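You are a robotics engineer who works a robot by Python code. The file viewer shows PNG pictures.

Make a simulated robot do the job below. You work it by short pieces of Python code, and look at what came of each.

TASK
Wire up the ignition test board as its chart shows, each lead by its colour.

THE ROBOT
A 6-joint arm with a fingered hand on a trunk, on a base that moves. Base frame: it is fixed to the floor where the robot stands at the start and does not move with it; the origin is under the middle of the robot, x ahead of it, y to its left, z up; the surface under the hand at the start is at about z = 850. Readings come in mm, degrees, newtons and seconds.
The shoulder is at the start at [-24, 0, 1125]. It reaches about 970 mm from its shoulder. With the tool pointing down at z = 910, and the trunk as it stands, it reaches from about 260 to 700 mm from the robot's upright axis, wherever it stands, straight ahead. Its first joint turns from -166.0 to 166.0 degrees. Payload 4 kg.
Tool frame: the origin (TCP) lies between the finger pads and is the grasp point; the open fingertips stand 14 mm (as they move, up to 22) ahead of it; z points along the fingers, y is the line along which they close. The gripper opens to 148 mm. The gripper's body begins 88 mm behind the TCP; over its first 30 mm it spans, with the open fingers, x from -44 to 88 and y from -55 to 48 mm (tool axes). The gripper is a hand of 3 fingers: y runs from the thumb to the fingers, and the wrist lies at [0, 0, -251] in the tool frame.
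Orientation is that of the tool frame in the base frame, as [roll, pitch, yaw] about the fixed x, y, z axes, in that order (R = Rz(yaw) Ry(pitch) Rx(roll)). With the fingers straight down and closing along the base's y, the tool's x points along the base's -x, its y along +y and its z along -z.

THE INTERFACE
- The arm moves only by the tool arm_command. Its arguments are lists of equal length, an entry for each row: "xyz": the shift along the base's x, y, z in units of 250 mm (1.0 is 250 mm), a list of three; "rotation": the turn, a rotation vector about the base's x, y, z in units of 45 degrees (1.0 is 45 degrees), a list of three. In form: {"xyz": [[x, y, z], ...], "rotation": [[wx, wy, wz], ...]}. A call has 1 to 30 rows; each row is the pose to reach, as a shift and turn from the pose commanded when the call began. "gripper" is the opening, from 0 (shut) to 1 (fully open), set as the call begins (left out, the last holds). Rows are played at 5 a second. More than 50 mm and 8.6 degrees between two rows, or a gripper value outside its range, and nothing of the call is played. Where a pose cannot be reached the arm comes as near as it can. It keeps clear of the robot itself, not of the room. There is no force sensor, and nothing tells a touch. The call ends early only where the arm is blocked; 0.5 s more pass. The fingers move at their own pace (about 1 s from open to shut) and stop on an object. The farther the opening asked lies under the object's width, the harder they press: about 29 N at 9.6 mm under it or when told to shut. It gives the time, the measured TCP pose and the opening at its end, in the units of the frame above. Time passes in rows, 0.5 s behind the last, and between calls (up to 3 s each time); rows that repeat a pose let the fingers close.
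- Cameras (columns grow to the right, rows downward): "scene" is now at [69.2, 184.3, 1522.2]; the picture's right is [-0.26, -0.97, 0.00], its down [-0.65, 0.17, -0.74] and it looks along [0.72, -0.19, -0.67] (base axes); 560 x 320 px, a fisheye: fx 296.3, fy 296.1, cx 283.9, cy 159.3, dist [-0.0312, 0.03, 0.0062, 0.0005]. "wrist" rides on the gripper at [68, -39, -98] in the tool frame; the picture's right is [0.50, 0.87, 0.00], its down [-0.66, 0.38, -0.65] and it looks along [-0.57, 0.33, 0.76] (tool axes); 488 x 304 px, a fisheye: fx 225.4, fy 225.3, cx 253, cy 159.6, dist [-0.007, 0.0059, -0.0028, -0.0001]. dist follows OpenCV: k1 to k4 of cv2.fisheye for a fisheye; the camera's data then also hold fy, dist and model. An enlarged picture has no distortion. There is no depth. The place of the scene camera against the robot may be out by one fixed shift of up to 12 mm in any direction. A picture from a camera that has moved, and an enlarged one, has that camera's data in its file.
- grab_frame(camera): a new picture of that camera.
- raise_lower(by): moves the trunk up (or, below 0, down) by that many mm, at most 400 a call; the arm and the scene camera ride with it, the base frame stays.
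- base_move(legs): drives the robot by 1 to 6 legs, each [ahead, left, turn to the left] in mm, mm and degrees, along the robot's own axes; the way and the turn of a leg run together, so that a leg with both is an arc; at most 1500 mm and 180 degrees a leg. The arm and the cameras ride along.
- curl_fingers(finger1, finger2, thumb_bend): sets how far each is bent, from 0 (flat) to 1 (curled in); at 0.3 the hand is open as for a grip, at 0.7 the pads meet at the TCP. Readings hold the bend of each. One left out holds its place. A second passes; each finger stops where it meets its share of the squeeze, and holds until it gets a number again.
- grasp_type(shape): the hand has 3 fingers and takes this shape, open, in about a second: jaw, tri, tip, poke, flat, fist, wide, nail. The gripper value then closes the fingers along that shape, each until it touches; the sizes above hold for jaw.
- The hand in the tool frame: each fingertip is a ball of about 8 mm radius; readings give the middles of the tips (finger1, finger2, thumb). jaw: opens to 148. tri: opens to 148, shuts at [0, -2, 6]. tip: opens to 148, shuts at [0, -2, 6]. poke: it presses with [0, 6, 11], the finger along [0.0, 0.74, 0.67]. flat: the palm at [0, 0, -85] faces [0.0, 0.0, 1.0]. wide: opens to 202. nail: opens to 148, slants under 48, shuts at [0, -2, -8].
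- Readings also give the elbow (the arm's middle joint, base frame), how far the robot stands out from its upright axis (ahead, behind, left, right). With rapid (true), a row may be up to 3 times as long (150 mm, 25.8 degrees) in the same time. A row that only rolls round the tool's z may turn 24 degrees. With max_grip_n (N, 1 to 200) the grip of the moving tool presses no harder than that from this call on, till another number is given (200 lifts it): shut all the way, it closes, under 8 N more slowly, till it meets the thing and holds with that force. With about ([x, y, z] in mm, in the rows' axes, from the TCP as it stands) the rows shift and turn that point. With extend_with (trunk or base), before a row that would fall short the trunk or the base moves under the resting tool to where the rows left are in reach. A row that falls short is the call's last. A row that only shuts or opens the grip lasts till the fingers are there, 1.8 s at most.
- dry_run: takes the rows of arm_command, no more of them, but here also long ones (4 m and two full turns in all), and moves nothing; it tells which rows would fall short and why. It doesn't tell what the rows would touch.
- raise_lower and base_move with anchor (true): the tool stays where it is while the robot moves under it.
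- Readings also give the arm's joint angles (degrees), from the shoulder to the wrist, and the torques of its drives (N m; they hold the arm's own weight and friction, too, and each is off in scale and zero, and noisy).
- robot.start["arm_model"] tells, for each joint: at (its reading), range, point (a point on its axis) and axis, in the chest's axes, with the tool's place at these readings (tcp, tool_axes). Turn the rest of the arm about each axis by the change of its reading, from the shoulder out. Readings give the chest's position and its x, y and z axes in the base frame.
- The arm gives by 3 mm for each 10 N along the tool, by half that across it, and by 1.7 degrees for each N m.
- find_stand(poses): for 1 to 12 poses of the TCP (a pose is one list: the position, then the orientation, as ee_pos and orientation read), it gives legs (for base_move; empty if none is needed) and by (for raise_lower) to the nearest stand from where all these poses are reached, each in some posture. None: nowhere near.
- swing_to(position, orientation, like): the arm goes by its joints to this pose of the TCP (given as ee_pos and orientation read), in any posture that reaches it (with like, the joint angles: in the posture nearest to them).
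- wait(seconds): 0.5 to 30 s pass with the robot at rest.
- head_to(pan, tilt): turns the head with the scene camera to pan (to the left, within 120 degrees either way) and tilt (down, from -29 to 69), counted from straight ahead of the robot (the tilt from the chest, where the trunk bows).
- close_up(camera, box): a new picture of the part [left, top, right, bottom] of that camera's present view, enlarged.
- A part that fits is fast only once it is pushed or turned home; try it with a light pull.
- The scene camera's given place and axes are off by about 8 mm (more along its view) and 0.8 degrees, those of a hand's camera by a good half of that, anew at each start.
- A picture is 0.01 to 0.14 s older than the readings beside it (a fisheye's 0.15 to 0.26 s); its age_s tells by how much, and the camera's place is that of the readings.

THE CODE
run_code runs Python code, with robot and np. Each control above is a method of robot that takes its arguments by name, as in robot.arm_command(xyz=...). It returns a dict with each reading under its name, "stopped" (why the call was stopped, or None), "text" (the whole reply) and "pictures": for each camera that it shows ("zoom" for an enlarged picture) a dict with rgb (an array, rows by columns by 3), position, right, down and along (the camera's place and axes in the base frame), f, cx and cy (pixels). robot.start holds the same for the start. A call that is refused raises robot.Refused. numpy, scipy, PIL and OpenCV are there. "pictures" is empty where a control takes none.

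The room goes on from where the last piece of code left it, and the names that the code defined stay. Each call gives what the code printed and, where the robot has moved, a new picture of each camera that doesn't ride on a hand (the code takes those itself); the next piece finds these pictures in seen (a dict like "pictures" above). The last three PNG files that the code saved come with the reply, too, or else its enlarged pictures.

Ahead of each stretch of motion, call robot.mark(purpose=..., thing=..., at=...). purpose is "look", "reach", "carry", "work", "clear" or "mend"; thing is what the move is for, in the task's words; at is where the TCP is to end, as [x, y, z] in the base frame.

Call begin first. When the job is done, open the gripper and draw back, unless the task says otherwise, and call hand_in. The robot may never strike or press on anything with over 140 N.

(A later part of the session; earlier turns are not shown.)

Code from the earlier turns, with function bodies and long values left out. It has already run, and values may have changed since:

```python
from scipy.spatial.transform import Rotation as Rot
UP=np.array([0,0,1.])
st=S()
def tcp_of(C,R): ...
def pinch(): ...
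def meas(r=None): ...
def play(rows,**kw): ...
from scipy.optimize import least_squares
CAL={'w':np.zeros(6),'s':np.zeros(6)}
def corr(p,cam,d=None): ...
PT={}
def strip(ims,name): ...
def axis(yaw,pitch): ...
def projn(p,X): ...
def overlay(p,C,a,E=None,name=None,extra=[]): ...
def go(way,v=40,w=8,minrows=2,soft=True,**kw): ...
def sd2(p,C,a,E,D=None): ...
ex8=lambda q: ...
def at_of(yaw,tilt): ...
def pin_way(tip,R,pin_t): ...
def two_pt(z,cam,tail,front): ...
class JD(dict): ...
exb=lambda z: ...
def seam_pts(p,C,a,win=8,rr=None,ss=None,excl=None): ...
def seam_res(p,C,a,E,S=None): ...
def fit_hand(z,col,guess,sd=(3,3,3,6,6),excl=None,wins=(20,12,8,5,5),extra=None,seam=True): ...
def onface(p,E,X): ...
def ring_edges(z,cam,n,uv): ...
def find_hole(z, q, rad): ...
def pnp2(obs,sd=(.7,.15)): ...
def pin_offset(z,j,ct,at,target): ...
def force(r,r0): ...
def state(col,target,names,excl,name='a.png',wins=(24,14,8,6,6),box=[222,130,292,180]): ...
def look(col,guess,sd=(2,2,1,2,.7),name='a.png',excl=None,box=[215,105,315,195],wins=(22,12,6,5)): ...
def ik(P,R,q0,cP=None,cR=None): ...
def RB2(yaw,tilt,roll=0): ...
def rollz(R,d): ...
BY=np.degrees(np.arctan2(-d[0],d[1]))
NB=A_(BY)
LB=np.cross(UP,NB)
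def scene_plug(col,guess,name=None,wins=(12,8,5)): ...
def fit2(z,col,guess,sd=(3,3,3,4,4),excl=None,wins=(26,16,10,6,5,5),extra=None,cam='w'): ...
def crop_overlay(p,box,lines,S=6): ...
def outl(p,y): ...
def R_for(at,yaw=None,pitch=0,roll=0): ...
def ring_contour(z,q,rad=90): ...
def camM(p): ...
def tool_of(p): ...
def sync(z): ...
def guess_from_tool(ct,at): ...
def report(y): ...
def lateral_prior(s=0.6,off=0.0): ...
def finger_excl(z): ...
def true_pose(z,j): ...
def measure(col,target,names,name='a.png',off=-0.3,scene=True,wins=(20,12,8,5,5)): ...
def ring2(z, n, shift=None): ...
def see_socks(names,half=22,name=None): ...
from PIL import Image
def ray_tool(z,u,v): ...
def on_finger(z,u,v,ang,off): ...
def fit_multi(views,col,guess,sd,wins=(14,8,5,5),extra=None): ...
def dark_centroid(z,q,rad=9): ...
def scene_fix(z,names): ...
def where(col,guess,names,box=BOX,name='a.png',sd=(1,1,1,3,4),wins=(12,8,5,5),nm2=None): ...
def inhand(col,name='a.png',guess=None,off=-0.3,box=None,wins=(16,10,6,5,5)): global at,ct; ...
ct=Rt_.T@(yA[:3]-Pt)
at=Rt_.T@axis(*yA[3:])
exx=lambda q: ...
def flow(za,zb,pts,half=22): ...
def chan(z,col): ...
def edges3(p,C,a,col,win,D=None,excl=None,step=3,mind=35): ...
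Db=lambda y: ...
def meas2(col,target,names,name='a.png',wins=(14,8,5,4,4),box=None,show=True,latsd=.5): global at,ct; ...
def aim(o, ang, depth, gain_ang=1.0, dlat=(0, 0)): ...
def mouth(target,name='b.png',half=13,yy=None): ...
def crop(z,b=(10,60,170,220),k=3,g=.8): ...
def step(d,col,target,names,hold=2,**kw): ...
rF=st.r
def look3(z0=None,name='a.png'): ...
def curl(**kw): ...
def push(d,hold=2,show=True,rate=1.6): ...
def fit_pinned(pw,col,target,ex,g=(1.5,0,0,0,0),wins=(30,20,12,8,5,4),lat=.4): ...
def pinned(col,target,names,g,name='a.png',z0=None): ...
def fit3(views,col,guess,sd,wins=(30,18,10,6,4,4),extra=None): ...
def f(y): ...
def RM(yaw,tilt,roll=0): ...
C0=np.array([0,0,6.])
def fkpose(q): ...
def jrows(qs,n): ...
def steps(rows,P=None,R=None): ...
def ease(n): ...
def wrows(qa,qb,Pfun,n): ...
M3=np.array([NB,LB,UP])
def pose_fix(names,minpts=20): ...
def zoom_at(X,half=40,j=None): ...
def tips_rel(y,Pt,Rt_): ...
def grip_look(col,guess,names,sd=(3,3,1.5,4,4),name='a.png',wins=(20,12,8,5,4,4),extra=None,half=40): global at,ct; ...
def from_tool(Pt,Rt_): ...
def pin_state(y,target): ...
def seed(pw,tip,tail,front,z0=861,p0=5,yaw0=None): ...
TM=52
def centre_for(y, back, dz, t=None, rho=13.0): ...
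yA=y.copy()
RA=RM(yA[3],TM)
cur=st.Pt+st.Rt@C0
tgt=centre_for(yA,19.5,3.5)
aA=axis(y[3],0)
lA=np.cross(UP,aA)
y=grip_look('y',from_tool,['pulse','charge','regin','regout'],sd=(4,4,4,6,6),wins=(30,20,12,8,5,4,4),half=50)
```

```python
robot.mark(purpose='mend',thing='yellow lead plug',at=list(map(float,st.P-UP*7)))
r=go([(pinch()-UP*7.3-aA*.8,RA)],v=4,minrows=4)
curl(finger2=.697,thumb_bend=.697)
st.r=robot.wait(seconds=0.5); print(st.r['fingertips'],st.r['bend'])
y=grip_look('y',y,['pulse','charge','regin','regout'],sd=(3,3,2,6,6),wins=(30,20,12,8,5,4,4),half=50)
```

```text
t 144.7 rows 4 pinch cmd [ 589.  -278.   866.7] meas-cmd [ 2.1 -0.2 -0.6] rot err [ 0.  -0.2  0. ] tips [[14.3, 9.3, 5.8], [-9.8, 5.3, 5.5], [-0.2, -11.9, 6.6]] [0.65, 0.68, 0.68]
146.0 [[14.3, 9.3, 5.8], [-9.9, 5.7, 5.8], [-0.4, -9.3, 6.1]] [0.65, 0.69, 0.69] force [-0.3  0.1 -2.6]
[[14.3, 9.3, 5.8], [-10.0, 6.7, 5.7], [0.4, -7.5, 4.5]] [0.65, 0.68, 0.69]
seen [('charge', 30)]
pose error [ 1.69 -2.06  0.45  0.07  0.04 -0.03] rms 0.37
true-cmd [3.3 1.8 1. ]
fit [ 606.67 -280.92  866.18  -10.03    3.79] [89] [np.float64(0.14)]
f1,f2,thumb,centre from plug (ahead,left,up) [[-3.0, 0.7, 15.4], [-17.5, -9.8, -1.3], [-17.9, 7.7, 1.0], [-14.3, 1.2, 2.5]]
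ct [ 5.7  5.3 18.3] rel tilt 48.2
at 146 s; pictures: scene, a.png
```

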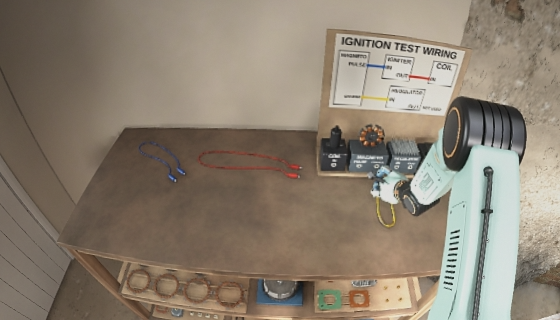

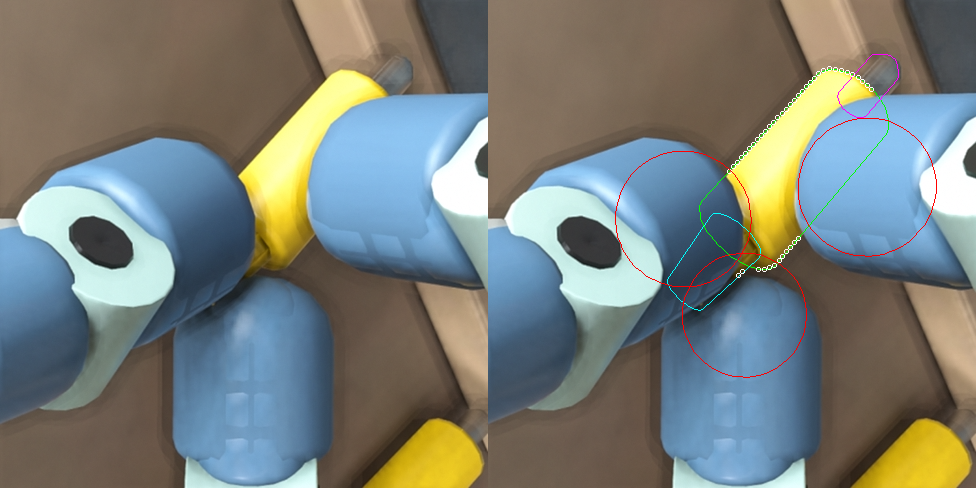

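```python
robot.mark(purpose='carry',thing='yellow lead plug to MAGNETO CHARGE',at=list(map(float,st.P+UP*28+NB*4)))
r=go([(pinch()+UP*7,RA)],v=4,minrows=4)
y=grip_look('y',from_tool,['pulse','charge','regin','regout'],sd=(4,4,4,6,6),wins=(30,20,12,8,5,4,4),half=50)
```

```text
t 147.5 rows 4 pinch cmd [ 589.  -278.   873.7] meas-cmd [ 0.6 -0.1  0.7] rot err [ 0.  -0.2  0. ] tips [[14.3, 9.3, 5.8], [-9.8, 5.4, 6.3], [0.4, -10.0, 5.2]] [0.65, 0.69, 0.69]
seen [('pulse', 15), ('charge', 43)]
pose error [ 2.03 -1.31  0.82  0.05  0.06 -0.01] rms 0.23
true-cmd [2.4 1.6 0.6]
fit [ 604.95 -281.14  866.64  -12.11    9.04] [74] [np.float64(0.11)]
f1,f2,thumb,centre from plug (ahead,left,up) [[0.1, 1.0, 21.5], [-15.6, -8.7, 5.5], [-16.9, 9.6, 7.3], [-12.3, 1.1, 9.8]]
ct [ 0.9  3.  21.4] rel tilt 42.9
at 148 s; pictures: scene, a.png
```

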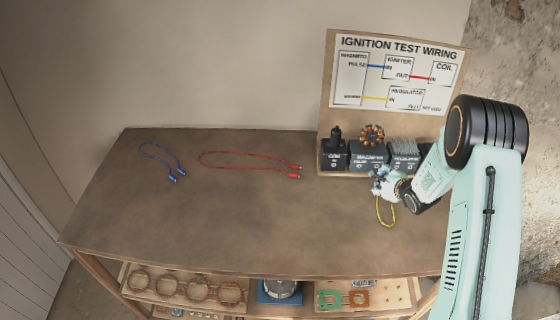

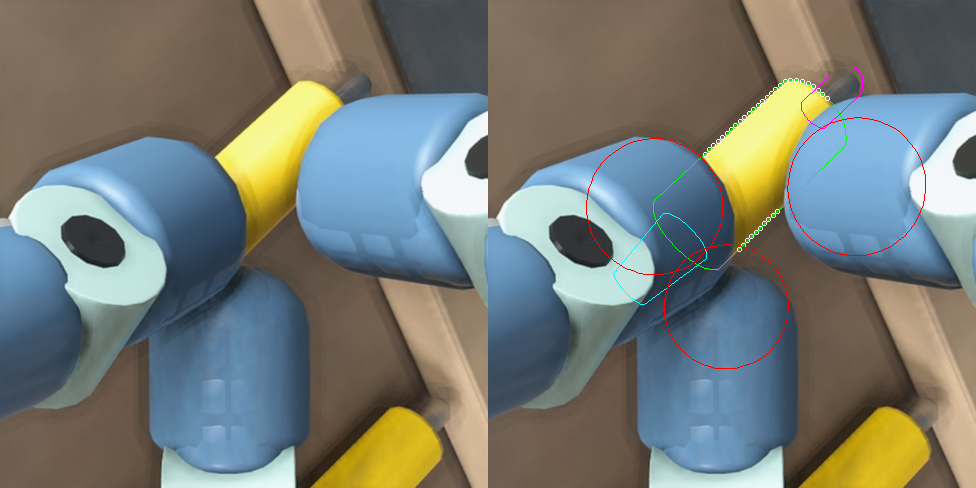

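```python
robot.mark(purpose='mend',thing='yellow lead plug',at=list(map(float,st.P+aA*14-UP*6)))
TM=58; RA=RM(-10,TM)
r=go([(pinch()+aA*6+UP*3,RA)],v=3,w=2,minrows=5,gripper=24/148)
def fit4(pw,col,guess,sd,excl=None,wins=(24,16,10,6,4,4),extra=None,b0=0.,bsd=1.0):
    y=np.r_[guess[:5],b0]; x0=y.copy(); sd=np.r_[sd,bsd]
    for win in wins:
        E=edges3(pw,y[:3],axis(*y[3:5]),col,win,None,excl); n=sum(len(e) for e in E.values())
        if n<10: print('no plug seen'); return None,E
        s=least_squares(lambda y:np.r_[(sd2(pw,y[:3],axis(*y[3:5]),E)-y[5])*.4,(y-x0)/sd,extra(y[:5]) if extra else []],y,loss='soft_l1',f_scale=.5); y=s.x
    with np.printoptions(precision=2): print('fit',y,'sd',np.sqrt(np.diag(np.linalg.inv(s.jac.T@s.jac))),n,np.median(np.abs(s.fun[:n])/.4).round(2))
    return y[:5],E
j=pose_fix(['pulse','charge','regin','regout'],15); z=zoom_at(y[:3],40); pw=corr(z,'w',CAL['w']+j); Pt,Rt_=true_pose(z,j); print('true-cmd',M3@(Pt-st.P),'meas-cmd',M3@(np.array(st.r['ee_pos'])-st.P))
y,E=fit4(pw,'y',y,(4,4,4,8,8),exb(z),wins=(30,20,12,8,5,4,4)); tips_rel(y,Pt,Rt_)
a=axis(*y[3:]); print('tip',M3@(y[:3]+21.6*a-PT['charge']),'z',(y[:3]+21.6*a)[2],'tail z',(y[:3]-23*a)[2])
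strip([Image.fromarray(z['rgb']),overlay(pw,y[:3],a,None)],'a.png')
```

```text
t 149.0 rows 7 pinch cmd [ 594.9 -278.8  876.7] meas-cmd [ 1.2 -1.3 -1. ] rot err [0.  0.2 0.1] tips [[16.4, 9.7, 6.0], [-16.8, 10.6, 6.2], [0.7, -20.3, 5.7]] [0.64, 0.64, 0.64]
seen [('pulse', 19), ('charge', 36), ('regin', 39)]
pose error [ 1.95 -0.69 -0.62 -0.    0.01  0.01] rms 0.39
true-cmd [2.8 1.3 1.1] meas-cmd [ 1.5 -0.9 -1. ]
fit [ 604.21 -280.07  867.84  -16.05    1.71   -1.03] sd [0.97 1.32 1.69 1.11 1.87 0.98] 232 0.58
f1,f2,thumb,centre from plug (ahead,left,up) [[4.4, 0.9, 26.0], [-9.2, -18.1, 2.4], [-13.7, 17.2, 2.5], [-6.2, -0.1, 10.2]]
tip [-11.2  -4.2 -25.7] z 868.4813925082759 tail z 867.1491053347842
at 149 s; pictures: scene, a.png
```

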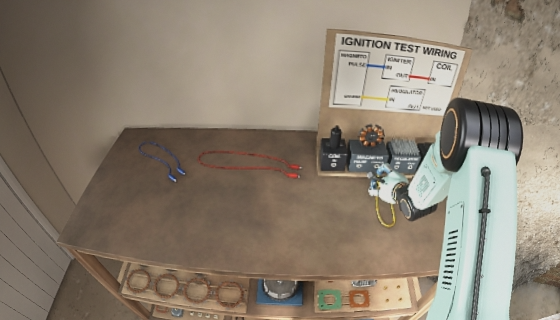

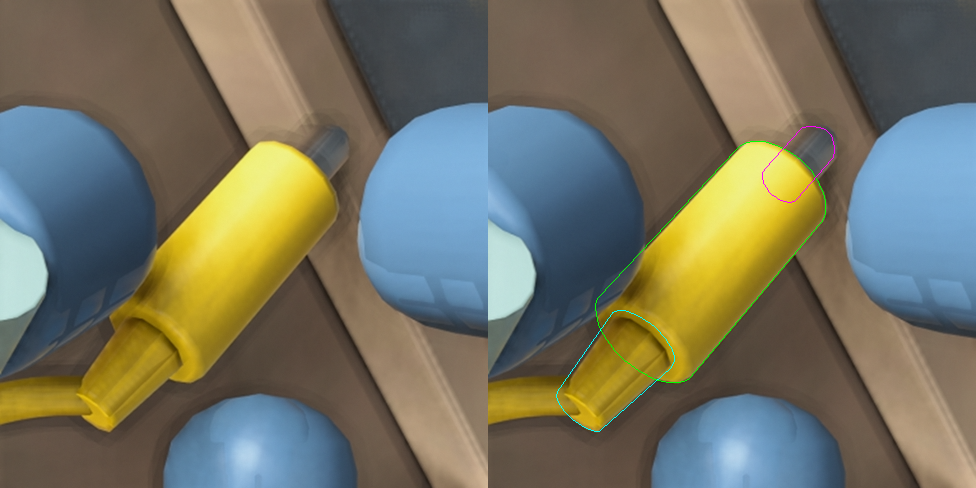

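```python
d=y[:3]-pw['position']; d/=np.linalg.norm(d); print(M3@d)
yA,E=fit4(pw,'y',np.r_[y[:3]+3.2*d,y[3:]],(4,4,.05,8,8),exb(z),wins=(8,5,4,4)); tips_rel(yA,Pt,Rt_)
a=axis(*yA[3:]); print('tip',M3@(yA[:3]+21.6*a-PT['charge']),'z',(yA[:3]+21.6*a)[2])
RA=RM(yA[3],60); cur=Pt+Rt_@C0; tgt=centre_for(yA,4.0,-1.0,60,15.5)
robot.mark(purpose='reach',thing='yellow lead plug',at=list(map(float,tcp_of(tgt,RA))))
r=go([(pinch()+tgt-cur,RA)],v=4,w=3)
y=grip_look('y',yA,['pulse','charge','regin','regout'],sd=(3,3,.1,6,2),wins=(24,16,12,8,5,4,4))
```

```text
[ 0.6 -0.4 -0.7]
fit [ 605.52 -281.86  865.56  -14.46    4.38    0.16] sd [0.06 0.05 0.05 0.39 0.62 0.24] 233 0.57
f1,f2,thumb,centre from plug (ahead,left,up) [[4.1, 2.2, 28.1], [-11.1, -16.4, 5.2], [-14.7, 18.9, 5.5], [-7.3, 1.5, 12.8]]
tip [ -9.5  -4.9 -27. ] z 867.2117609244337
t 150.3 rows 6 pinch cmd [ 602.4 -282.3  869.9] meas-cmd [ 0.8 -0.1  0.7] rot err [-0.1 -0.1  0.3] tips [[16.4, 9.7, 6.0], [-16.8, 10.6, 6.2], [0.7, -20.3, 5.7]] [0.64, 0.64, 0.64]
seen [('pulse', 15), ('charge', 30), ('regin', 18)]
pose error [ 1.55 -1.8  -0.81  0.07  0.04 -0.02] rms 0.28
true-cmd [2.4 2.3 1.7]
fit [ 605.57 -281.84  865.59  -14.54    4.41] [277] [np.float64(0.56)]
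f1,f2,thumb,centre from plug (ahead,left,up) [[10.7, 0.9, 21.7], [-4.9, -16.7, -1.8], [-5.8, 18.8, -1.8], [-0.0, 1.0, 6.0]]
ct [-4.7 -1.6  9.3] rel tilt 55.7
at 150 s; pictures: scene, a.png
```

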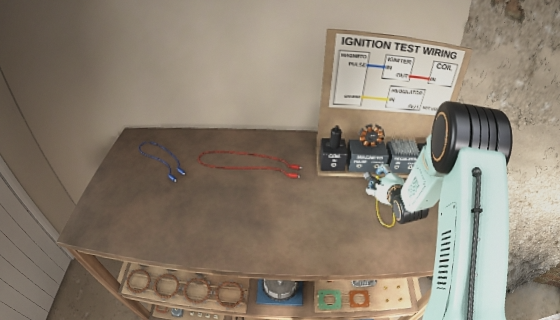

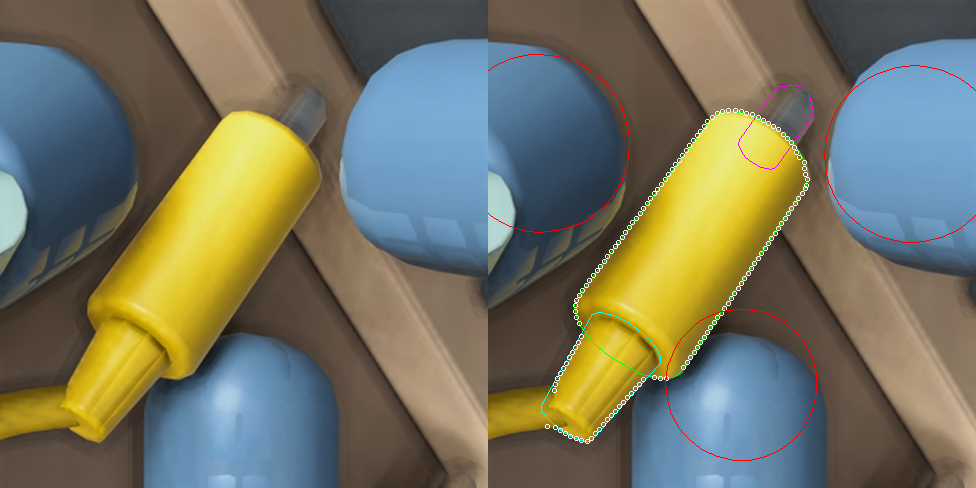

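```python
aA=axis(y[3],0); lA=np.cross(UP,aA)
r=go([(pinch()-aA*1.0-lA*.6-UP*1.9,RA)],v=4)
curl(finger1=.672,finger2=.679,thumb_bend=.679)
st.r=robot.wait(seconds=0.5); print(st.r['fingertips'],st.r['bend'])
y=grip_look('y',y,['pulse','charge','regin','regout'],sd=(3,3,1,6,3),wins=(24,16,12,8,5,4,4))
```

```text
t 151.0 rows 2 pinch cmd [ 601.3 -282.6  868. ] meas-cmd [-0.3 -0.2 -1.4] rot err [-0.1 -0.1  0.3] tips [[16.4, 9.7, 6.0], [-16.8, 10.6, 6.2], [0.7, -20.3, 5.7]] [0.64, 0.64, 0.64]
152.2 [[11.2, 7.3, 6.0], [-10.6, 6.8, 6.4], [0.2, -14.0, 6.0]] [0.67, 0.67, 0.67] force [-4.   0.2 -0. ]
[[11.2, 7.3, 6.0], [-11.2, 7.0, 5.3], [0.2, -14.0, 6.0]] [0.67, 0.68, 0.66]
seen [('charge', 33), ('regin', 3)]
pose error [ 1.59 -1.55 -0.15  0.05  0.04 -0.01] rms 0.26
true-cmd [3.2 1.2 0.9]
fit [ 606.39 -281.87  866.57  -12.05    4.63] [126] [np.float64(0.32)]
f1,f2,thumb,centre from plug (ahead,left,up) [[6.2, -1.8, 13.4], [-5.8, -12.4, -2.2], [-4.8, 11.5, -3.3], [-1.3, -0.9, 2.4]]
ct [-0.6 -1.4  8.4] rel tilt 55.4
at 153 s; pictures: scene, a.png
```

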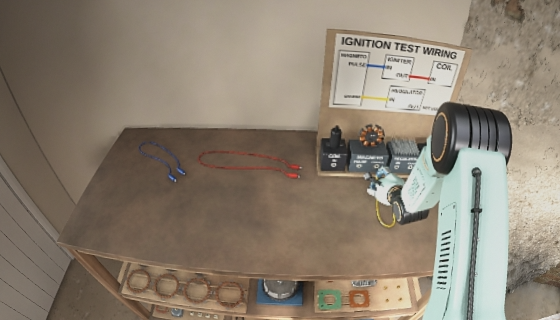

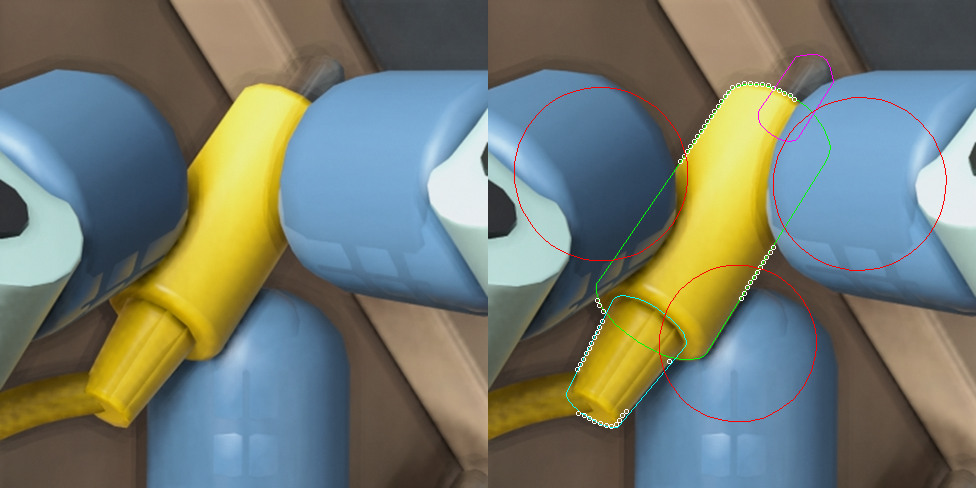

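```python
robot.mark(purpose='carry',thing='yellow lead plug to MAGNETO CHARGE',at=list(map(float,st.P+UP*28+NB*4)))
r=go([(pinch()+UP*9,RA)],v=4,minrows=4)
y=grip_look('y',from_tool,['pulse','charge','regin','regout'],sd=(3,3,3,6,4),wins=(30,20,12,8,5,4,4))
```

```text
t 154.0 rows 6 pinch cmd [ 601.3 -282.6  877. ] meas-cmd [ 0.8  0.1 -0.7] rot err [-0.1 -0.1  0.3] tips [[11.2, 7.3, 6.0], [-11.2, 7.0, 5.3], [0.2, -14.0, 6.0]] [0.67, 0.68, 0.66]
seen [('pulse', 18), ('charge', 33)]
pose error [ 2.46 -2.41 -0.17  0.09  0.06 -0.02] rms 0.28
true-cmd [3.3 1.3 1.3]
fit [ 606.66 -282.11  875.77  -11.27    7.04] [123] [np.float64(0.35)]
f1,f2,thumb,centre from plug (ahead,left,up) [[6.5, -1.6, 13.4], [-6.3, -12.0, -1.7], [-5.0, 11.8, -2.8], [-1.5, -0.6, 2.7]]
ct [-0.8 -1.2  8.8] rel tilt 52.9
at 154 s; pictures: scene, a.png
```

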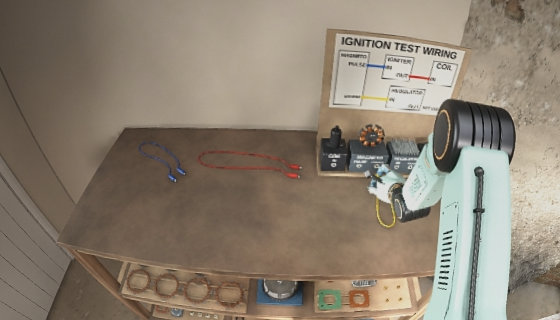

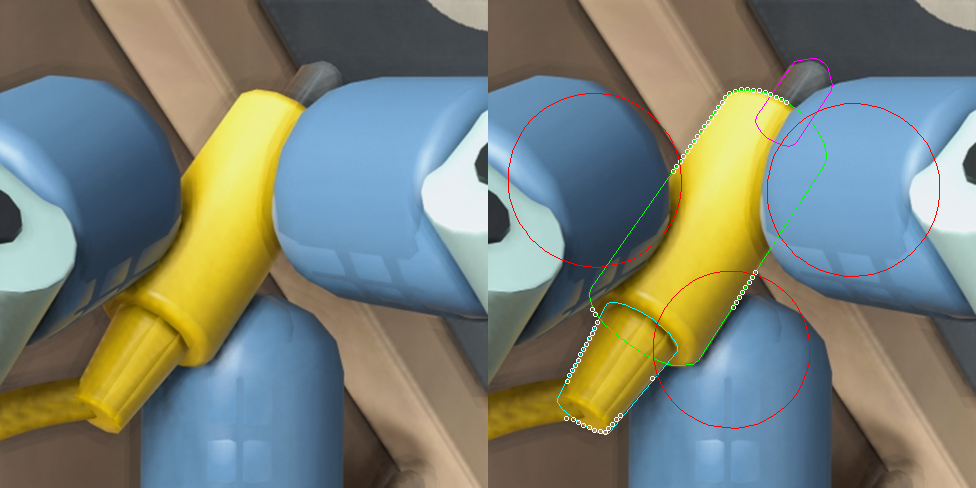

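```python
def pin_state(y,target,bias=1.0):
    a=axis(*y[3:]); tip=y[:3]+21.6*a; d=tip-st.pw['position']; d/=np.linalg.norm(d); o=M3@(tip+bias*d-PT[target]); ang=np.array([y[3]-BY,y[4]])
    with np.printoptions(precision=2): print('pin tip (in,left,up)',o,'axis (left,up)',ang)
    return o,ang
def aim(o,ang,depth,gain=1.0,dlat=(0,0)):
    pin_t=ct+21.6*at; tip=st.P+st.R@pin_t
    dR=Rot.from_rotvec((-UP*ang[0]+LB*ang[1])*gain,degrees=True).as_matrix()
    return pin_way(tip+NB*(depth-o[0])+LB*(dlat[0]-o[1])+UP*(dlat[1]-o[2]),dR@st.R,pin_t)
def mouth_pic(target,name='b.png'):
    z=zoom_at(PT[target]-6*NB,24); p=corr(z,'w',CAL['w']+st.j); th=np.linspace(0,2*np.pi,60)
    circ=lambda r:projn(p,[PT[target]+r*(np.cos(t)*LB+np.sin(t)*UP) for t in th])
    a=st.Rt@at; C=st.Pt+st.Rt@ct
    im=Image.fromarray(np.clip((z['rgb']/255.)**.7*255,0,255).astype(np.uint8)); st.zm=z
    strip([im,overlay(p,C,a,None,None,extra=[(circ(3.05),'red')])],name)
o,ang=pin_state(y,'charge')
w=aim(o,ang,-3.0); print(ik(tcp_of(*w),w[1],st.r['joint angles']))
r=go([w],v=6,w=2)
y=grip_look('y',from_tool,['pulse','charge','regin','regout'],sd=(2,2,2,4,3),wins=(20,12,8,5,4,4))
o,ang=pin_state(y,'charge'); mouth_pic('charge')
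```

```text
pin tip (in,left,up) [ -7.86  -4.08 -16.41] axis (left,up) [5.85 7.04]
(array([ 24.8,  41.3,   0. , 106.6, -11.2, -28.3,  69.8]), 0.0)
t 155.8 rows 8 pinch cmd [ 607.8 -277.9  896.2] meas-cmd [ 0.2 -0.8  0.9] rot err [-0.   0.1  0.1] tips [[11.2, 7.3, 6.0], [-11.2, 7.0, 5.3], [0.2, -14.0, 6.0]] [0.67, 0.68, 0.66]
seen [('pulse', 33), ('charge', 29), ('regin', 28), ('regout', 24)]
pose error [ 2.31 -1.07 -0.08  0.06  0.01  0.06] rms 0.36
true-cmd [2.1 0.8 0.7]
fit [ 611.62 -277.56  894.3   -17.3     0.61] [133] [np.float64(0.35)]
f1,f2,thumb,centre from plug (ahead,left,up) [[6.7, -1.7, 13.2], [-6.3, -12.0, -1.9], [-5.0, 11.8, -2.8], [-1.4, -0.6, 2.6]]
ct [-0.7 -1.2  8.7] rel tilt 52.3
pin tip (in,left,up) [-4.31 -0.58 -0.37] axis (left,up) [-0.18  0.61]
at 156 s; pictures: scene, a.png, b.png
```

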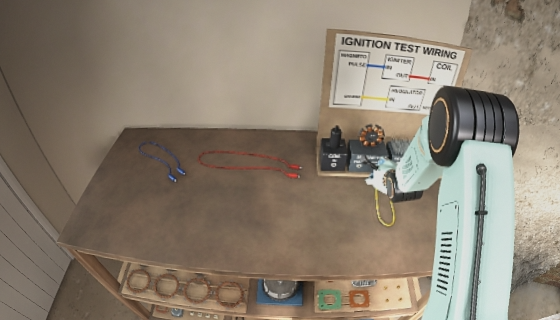

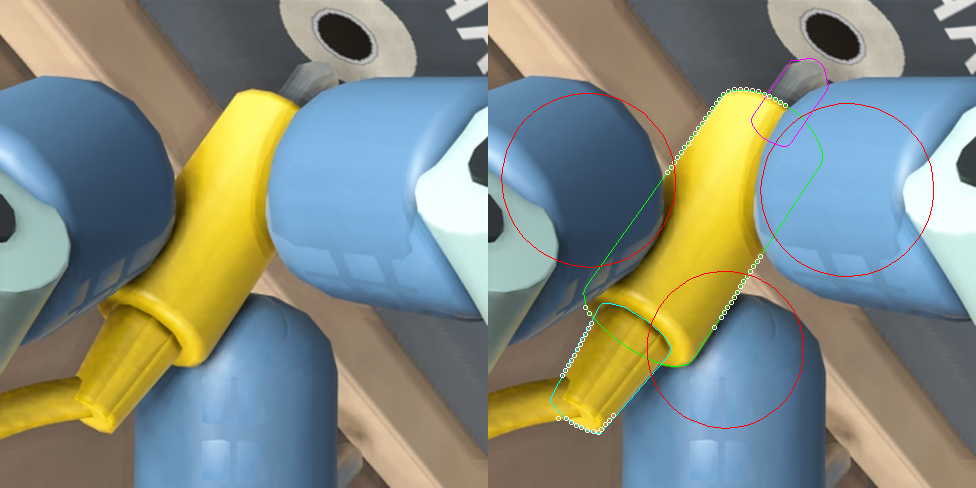

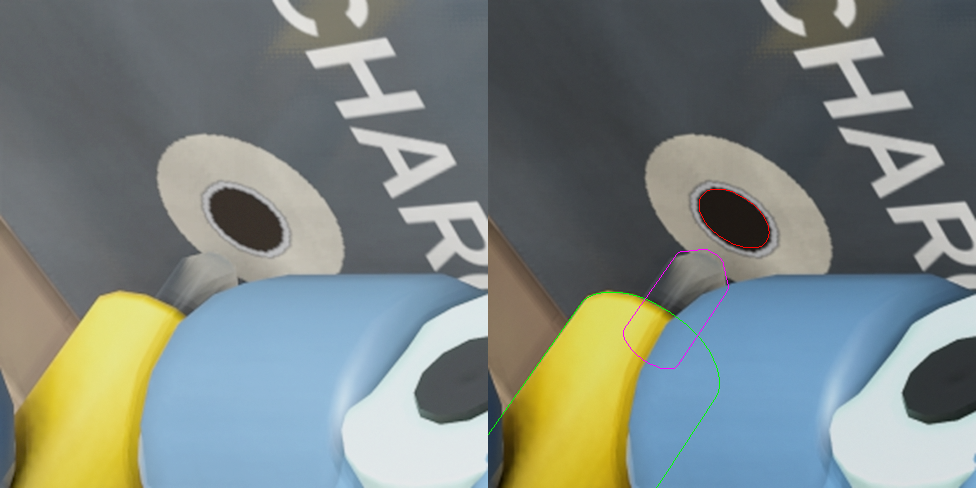

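```python
robot.mark(purpose='work',thing='yellow lead plug into MAGNETO CHARGE',at=list(map(float,st.P+NB*13)))
SN=['pulse','charge','regin','regout']
def stepm(d,col,target,names,hold=2,rate=1.7,bias=1.0):
    global y
    P=st.P+M3.T@np.array(d,float); n=max(1,int(np.ceil(np.linalg.norm(d)/rate)))
    r=play([(st.P+(P-st.P)*(i+1)/n,st.R) for i in range(n)]+[(P,st.R)]*hold)
    print('force',force(r,rF),'lag',M3@(meas()[0]-pinch()))
    y=grip_look(col,from_tool,names,sd=(2,2,2,4,3),wins=(20,12,8,5,4,4)); o,ang=pin_state(y,target,bias); mouth_pic(target); return o,ang
rF=st.r
o,ang=stepm((4.5,.4,.3),'y','charge',SN)
```

```text
t 156.9 rows 5 pinch cmd [ 612.2 -278.8  896.5] meas-cmd [ 0.6 -0.1 -1.4] rot err [-0.   0.1  0.1] tips [[11.2, 7.3, 6.0], [-11.2, 7.0, 5.3], [0.2, -14.0, 6.0]] [0.67, 0.68, 0.66]
force [ 0.9 -0.5 -0.8] lag [ 0.6  0.1 -1.4]
seen [('pulse', 30), ('charge', 16), ('regin', 60), ('regout', 37)]
pose error [ 2.36 -2.08 -0.82  0.1  -0.05  0.11] rms 0.27
true-cmd [1.7 0.8 1.1]
fit [ 615.74 -278.57  894.86  -17.28    0.61] [128] [np.float64(0.24)]
f1,f2,thumb,centre from plug (ahead,left,up) [[6.6, -1.6, 13.4], [-6.5, -11.9, -1.7], [-5.1, 11.9, -2.6], [-1.5, -0.5, 2.8]]
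ct [-0.8 -1.2  8.9] rel tilt 52.2
pin tip (in,left,up) [-0.08 -0.33  0.19] axis (left,up) [-0.16  0.61]
at 157 s; pictures: scene, a.png, b.png
```

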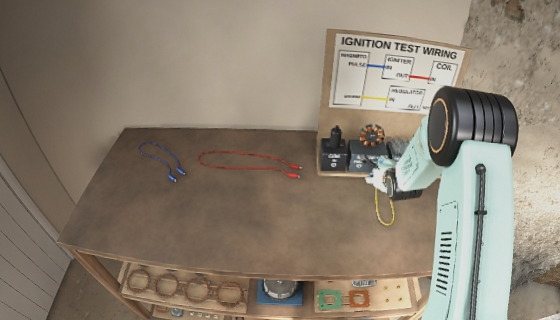

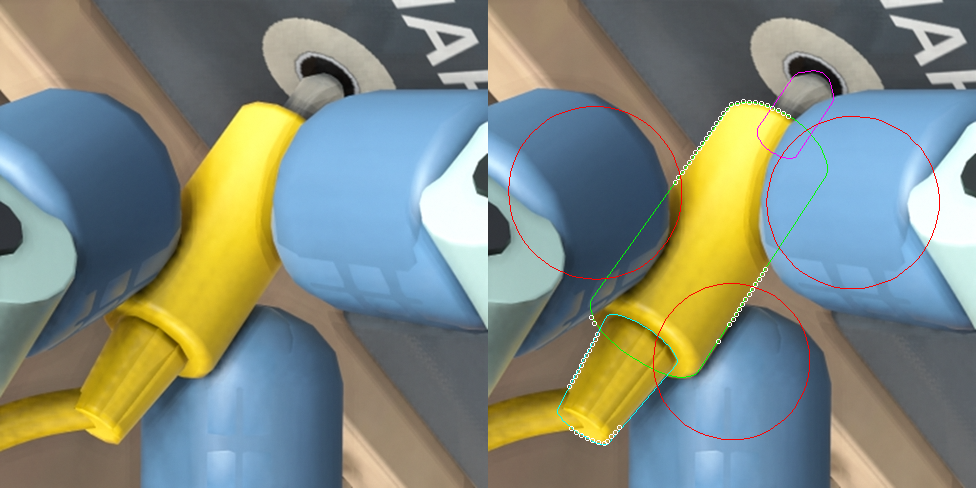

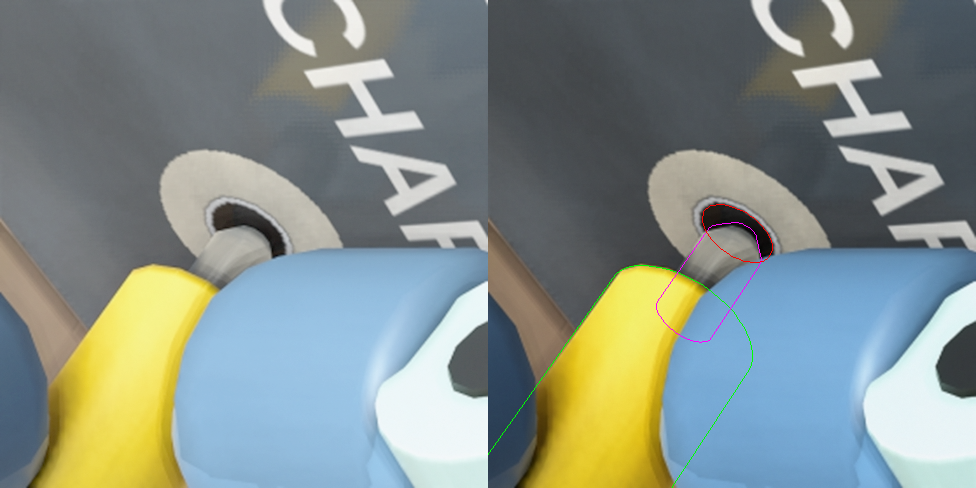

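```python
rF=st.r
o,ang=stepm((2.0,0,0),'y','charge',SN)
```

```text
t 157.8 rows 4 pinch cmd [ 614.2 -279.4  896.5] meas-cmd [ 0.3 -1.5 -0.2] rot err [-0.   0.1  0.1] tips [[11.2, 7.3, 6.0], [-10.2, 7.0, 5.1], [0.2, -14.0, 6.0]] [0.67, 0.68, 0.66]
force [ 1.7 -0.4  0.5] lag [ 0.8 -1.4 -0.2]
seen [('pulse', 34), ('charge', 22), ('regin', 58), ('regout', 34)]
pose error [ 1.16 -0.67  0.05  0.04 -0.09  0.02] rms 0.28
true-cmd [1.8 1.  1.3]
fit [ 617.34 -278.61  895.18  -16.9     0.19] [133] [np.float64(0.29)]
f1,f2,thumb,centre from plug (ahead,left,up) [[7.0, -1.9, 13.3], [-5.6, -11.7, -1.1], [-4.4, 11.7, -2.8], [-1.0, -0.7, 2.6]]
ct [-0.9 -1.5  8.3] rel tilt 52.7
pin tip (in,left,up) [1.47 0.25 0.35] axis (left,up) [0.22 0.19]
at 158 s; pictures: scene, a.png, b.png
```

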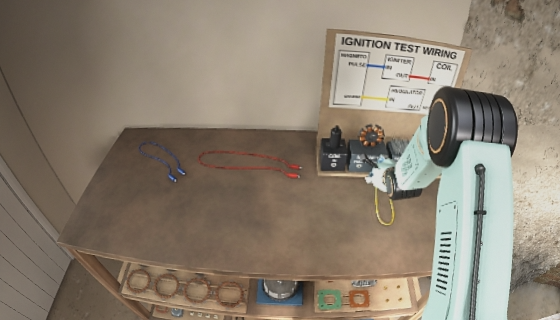

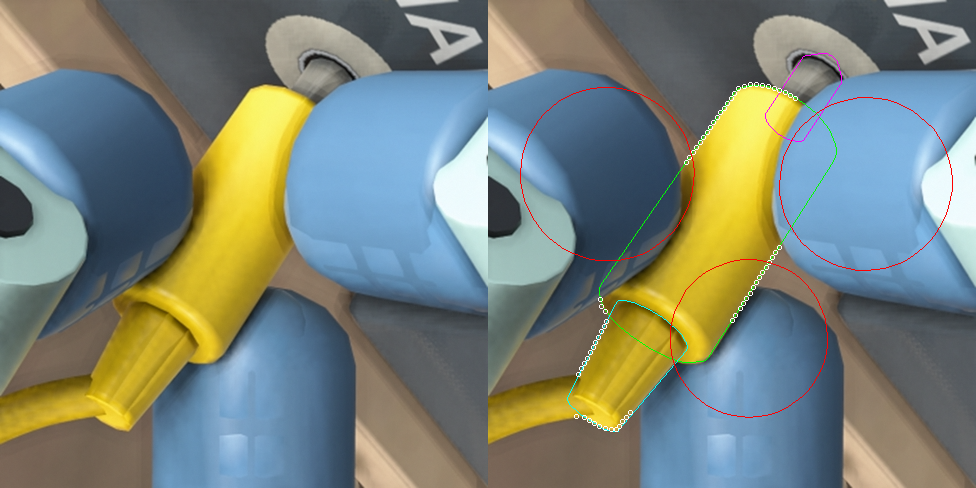

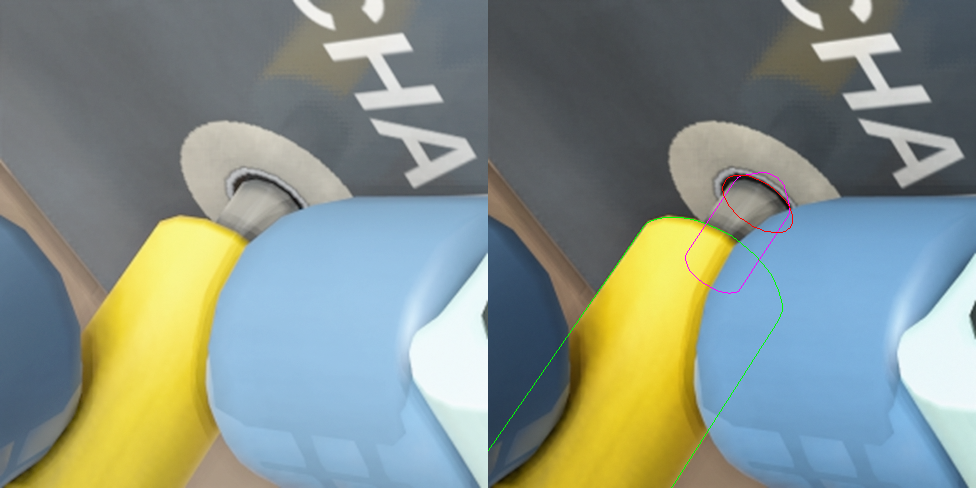

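```python
o,ang=stepm((2.0,0,0),'y','charge',SN)
```

```text
t 158.7 rows 4 pinch cmd [ 616.1 -280.   896.5] meas-cmd [0.1 0.3 0.7] rot err [-0.   0.1  0.1] tips [[11.2, 7.3, 6.0], [-10.7, 7.1, 5.1], [-0.6, -15.2, 5.9]] [0.67, 0.68, 0.66]
force [ 3.5 -0.4  0.1] lag [0.  0.3 0.7]
seen [('pulse', 37), ('regin', 60), ('regout', 38)]
pose error [ 1.78 -1.29  0.58  0.16 -0.08 -0.03] rms 0.28
true-cmd [0.8 1.1 1.6]
fit [ 618.27 -278.84  895.12  -17.29   -0.6 ] [130] [np.float64(0.3)]
f1,f2,thumb,centre from plug (ahead,left,up) [[6.9, -1.8, 13.7], [-5.6, -11.9, -1.1], [-5.2, 12.5, -3.5], [-0.9, -0.6, 3.0]]
ct [-1.3 -1.5  8.5] rel tilt 53.5
pin tip (in,left,up) [ 2.41  0.15 -0.01] axis (left,up) [-0.17 -0.6 ]
at 159 s; pictures: scene, a.png, b.png
```

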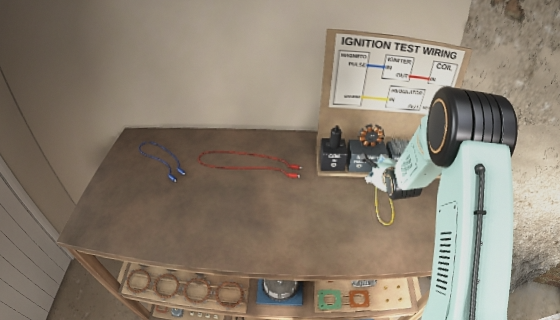

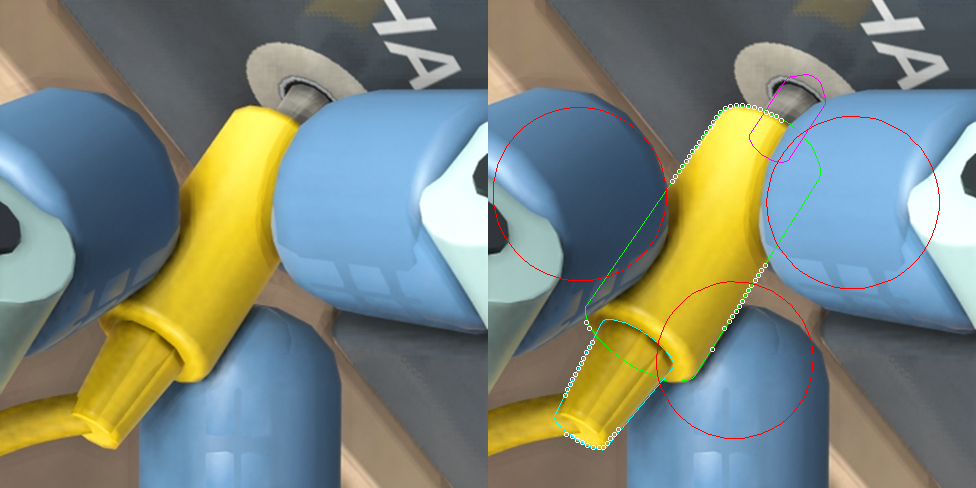

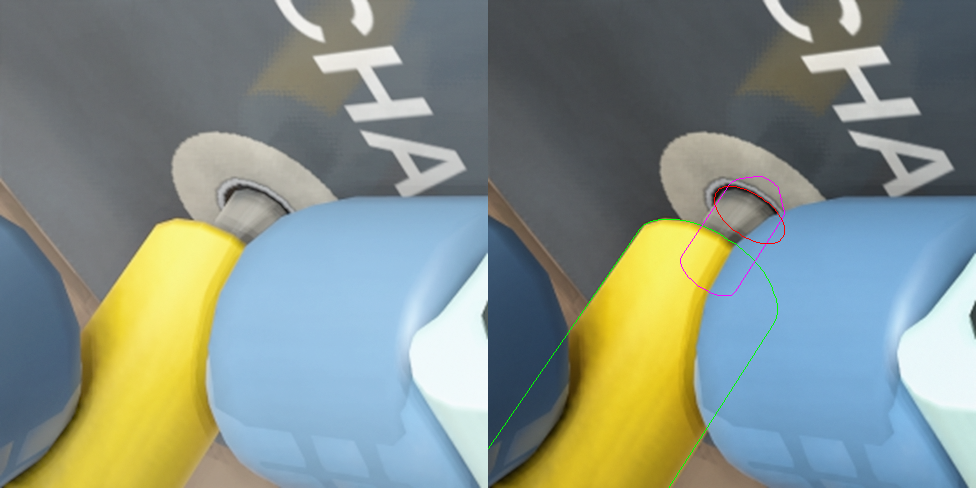

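```python
o,ang=stepm((2.0,0,0),'y','charge',SN)
```

```text
t 159.6 rows 4 pinch cmd [ 618.  -280.6  896.5] meas-cmd [-2.   0.6  0.1] rot err [-0.   0.2  0. ] tips [[11.2, 7.3, 6.0], [-10.7, 7.1, 5.1], [-0.6, -15.2, 5.9]] [0.67, 0.68, 0.66]
force [ 5.4 -0.4 -0.6] lag [-2.1  0.   0.1]
seen [('pulse', 44), ('regin', 60), ('regout', 45)]
pose error [ 1.74 -0.69  0.46  0.03 -0.04 -0.01] rms 0.26
true-cmd [0.8 1.3 1.3]
fit [ 619.27 -278.73  895.28  -18.3    -0.43] [135] [np.float64(0.32)]
f1,f2,thumb,centre from plug (ahead,left,up) [[8.1, -1.8, 13.3], [-4.4, -12.2, -1.5], [-4.4, 12.2, -3.9], [0.1, -0.9, 2.6]]
ct [-1.4 -1.8  7.4] rel tilt 53.3
pin tip (in,left,up) [3.33 0.17 0.21] axis (left,up) [-1.18 -0.43]
at 160 s; pictures: scene, a.png, b.png
```

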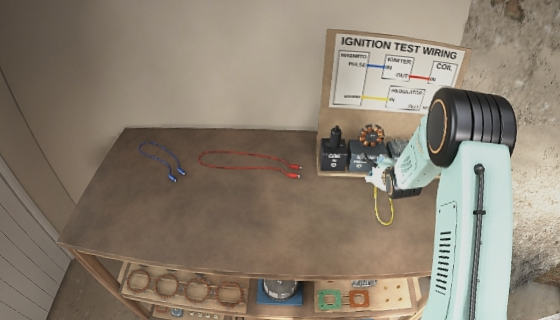

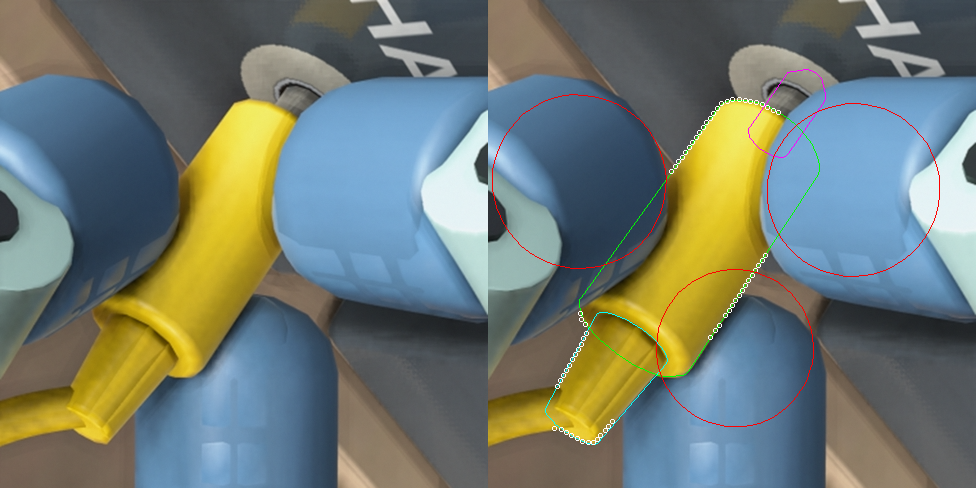

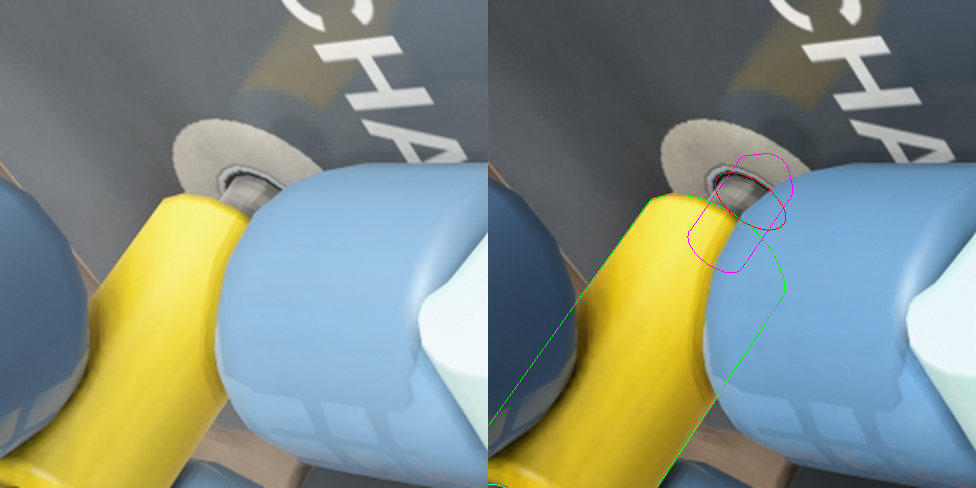

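```python
curl(finger2=.686,thumb_bend=.686)
st.r=robot.wait(seconds=0.5); print(st.r['fingertips'],st.r['bend'],force(st.r,rF))
y=grip_look('y',from_tool,SN,sd=(2,2,2,4,3),wins=(20,12,8,5,4,4)); o,ang=pin_state(y,'charge'); mouth_pic('charge')
```

```text
160.9 [[11.2, 7.3, 6.0], [-10.7, 5.2, 6.2], [0.3, -15.2, 7.0]] [0.67, 0.67, 0.68] force [-0.1  0.9  0.7]
[[11.2, 7.3, 6.0], [-10.0, 5.8, 7.1], [0.1, -14.0, 6.8]] [0.67, 0.67, 0.68] [0.4 0.3 1. ]
seen [('pulse', 29), ('regin', 60), ('regout', 48)]
pose error [ 1.61  0.17 -0.04  0.02 -0.08  0.07] rms 0.26
true-cmd [2.3 1.2 1.2]
fit [ 619.83 -278.68  895.11  -19.33   -1.02] [134] [np.float64(0.35)]
f1,f2,thumb,centre from plug (ahead,left,up) [[9.0, -2.0, 13.4], [-1.5, -11.2, -2.7], [-2.1, 11.0, -3.5], [1.1, -1.2, 2.6]]
ct [-1.8 -2.4  6.6] rel tilt 53.9
pin tip (in,left,up) [ 3.83 -0.   -0.18] axis (left,up) [-2.21 -1.02]
at 161 s; pictures: scene, a.png, b.png
```

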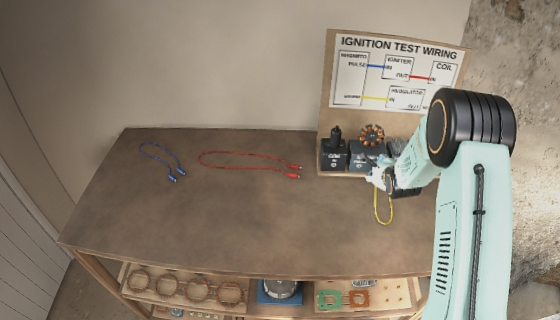

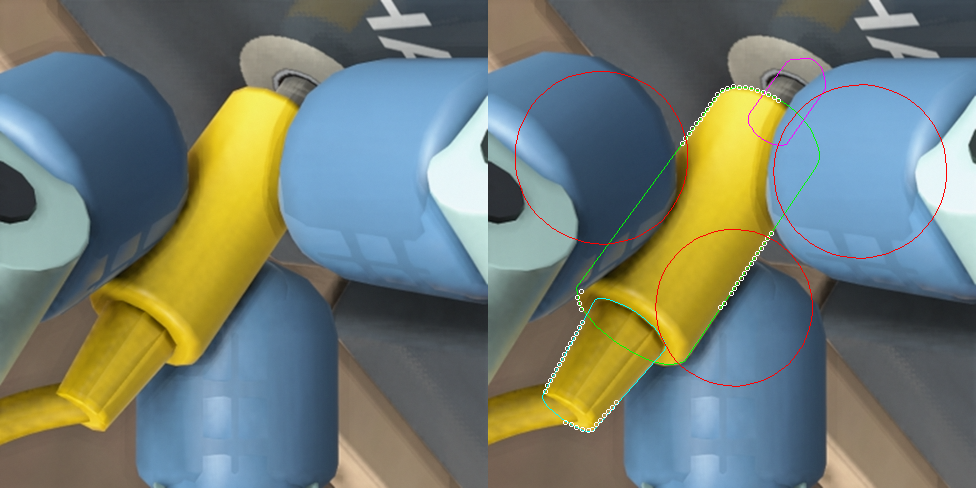

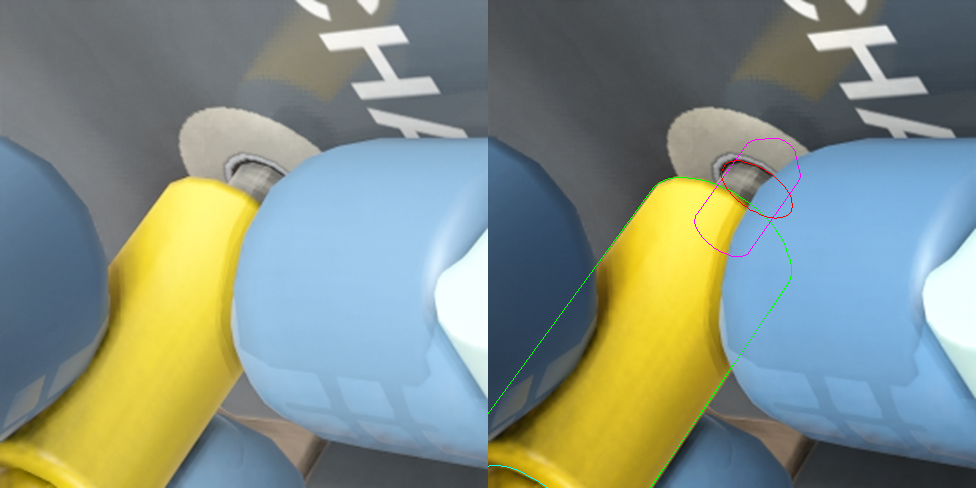

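```python
curl(finger2=.655,thumb_bend=.655)
RA=Rot.from_rotvec(-LB*8,degrees=True).as_matrix()@st.R
r=go([(pinch()-NB*5.5-UP*.5+LB*.8,RA)],v=3,w=2.5)
print(r['joint angles'])
y=grip_look('y',y,SN,sd=(2,2,2,6,6),wins=(24,16,12,8,5,4,4)); o,ang=pin_state(y,'charge'); mouth_pic('charge')
```

```text
162.5 [[11.2, 7.3, 6.0], [-14.2, 8.6, 6.0], [-0.1, -17.9, 5.3]] [0.67, 0.65, 0.64] force [ 1.   0.4 -0.6]
t 163.9 rows 7 pinch cmd [ 613.  -278.2  896. ] meas-cmd [0.3 0.2 0.6] rot err [ 0.2 -0.1 -0. ] tips [[11.2, 7.3, 6.0], [-14.2, 8.6, 6.0], [-0.1, -17.9, 5.3]] [0.67, 0.65, 0.64]
[24.9, 44.1, 0.0, 108.4, -8.7, -40.8, 67.9]
seen [('pulse', 25), ('charge', 12), ('regin', 60), ('regout', 38)]
pose error [ 2.54 -2.41 -1.87  0.04 -0.06  0.07] rms 0.26
true-cmd [2.4 1.4 2.5]
fit [ 619.61 -278.51  895.15  -19.32   -1.3 ] [184] [np.float64(0.24)]
f1,f2,thumb,centre from plug (ahead,left,up) [[2.2, -1.3, 15.0], [-8.0, -14.8, -4.0], [-8.7, 15.2, -4.2], [-4.1, -0.4, 3.3]]
ct [-0.7 -0.8 11.1] rel tilt 62.2
pin tip (in,left,up) [ 3.67  0.11 -0.17] axis (left,up) [-2.2 -1.3]
at 164 s; pictures: scene, a.png, b.png
```

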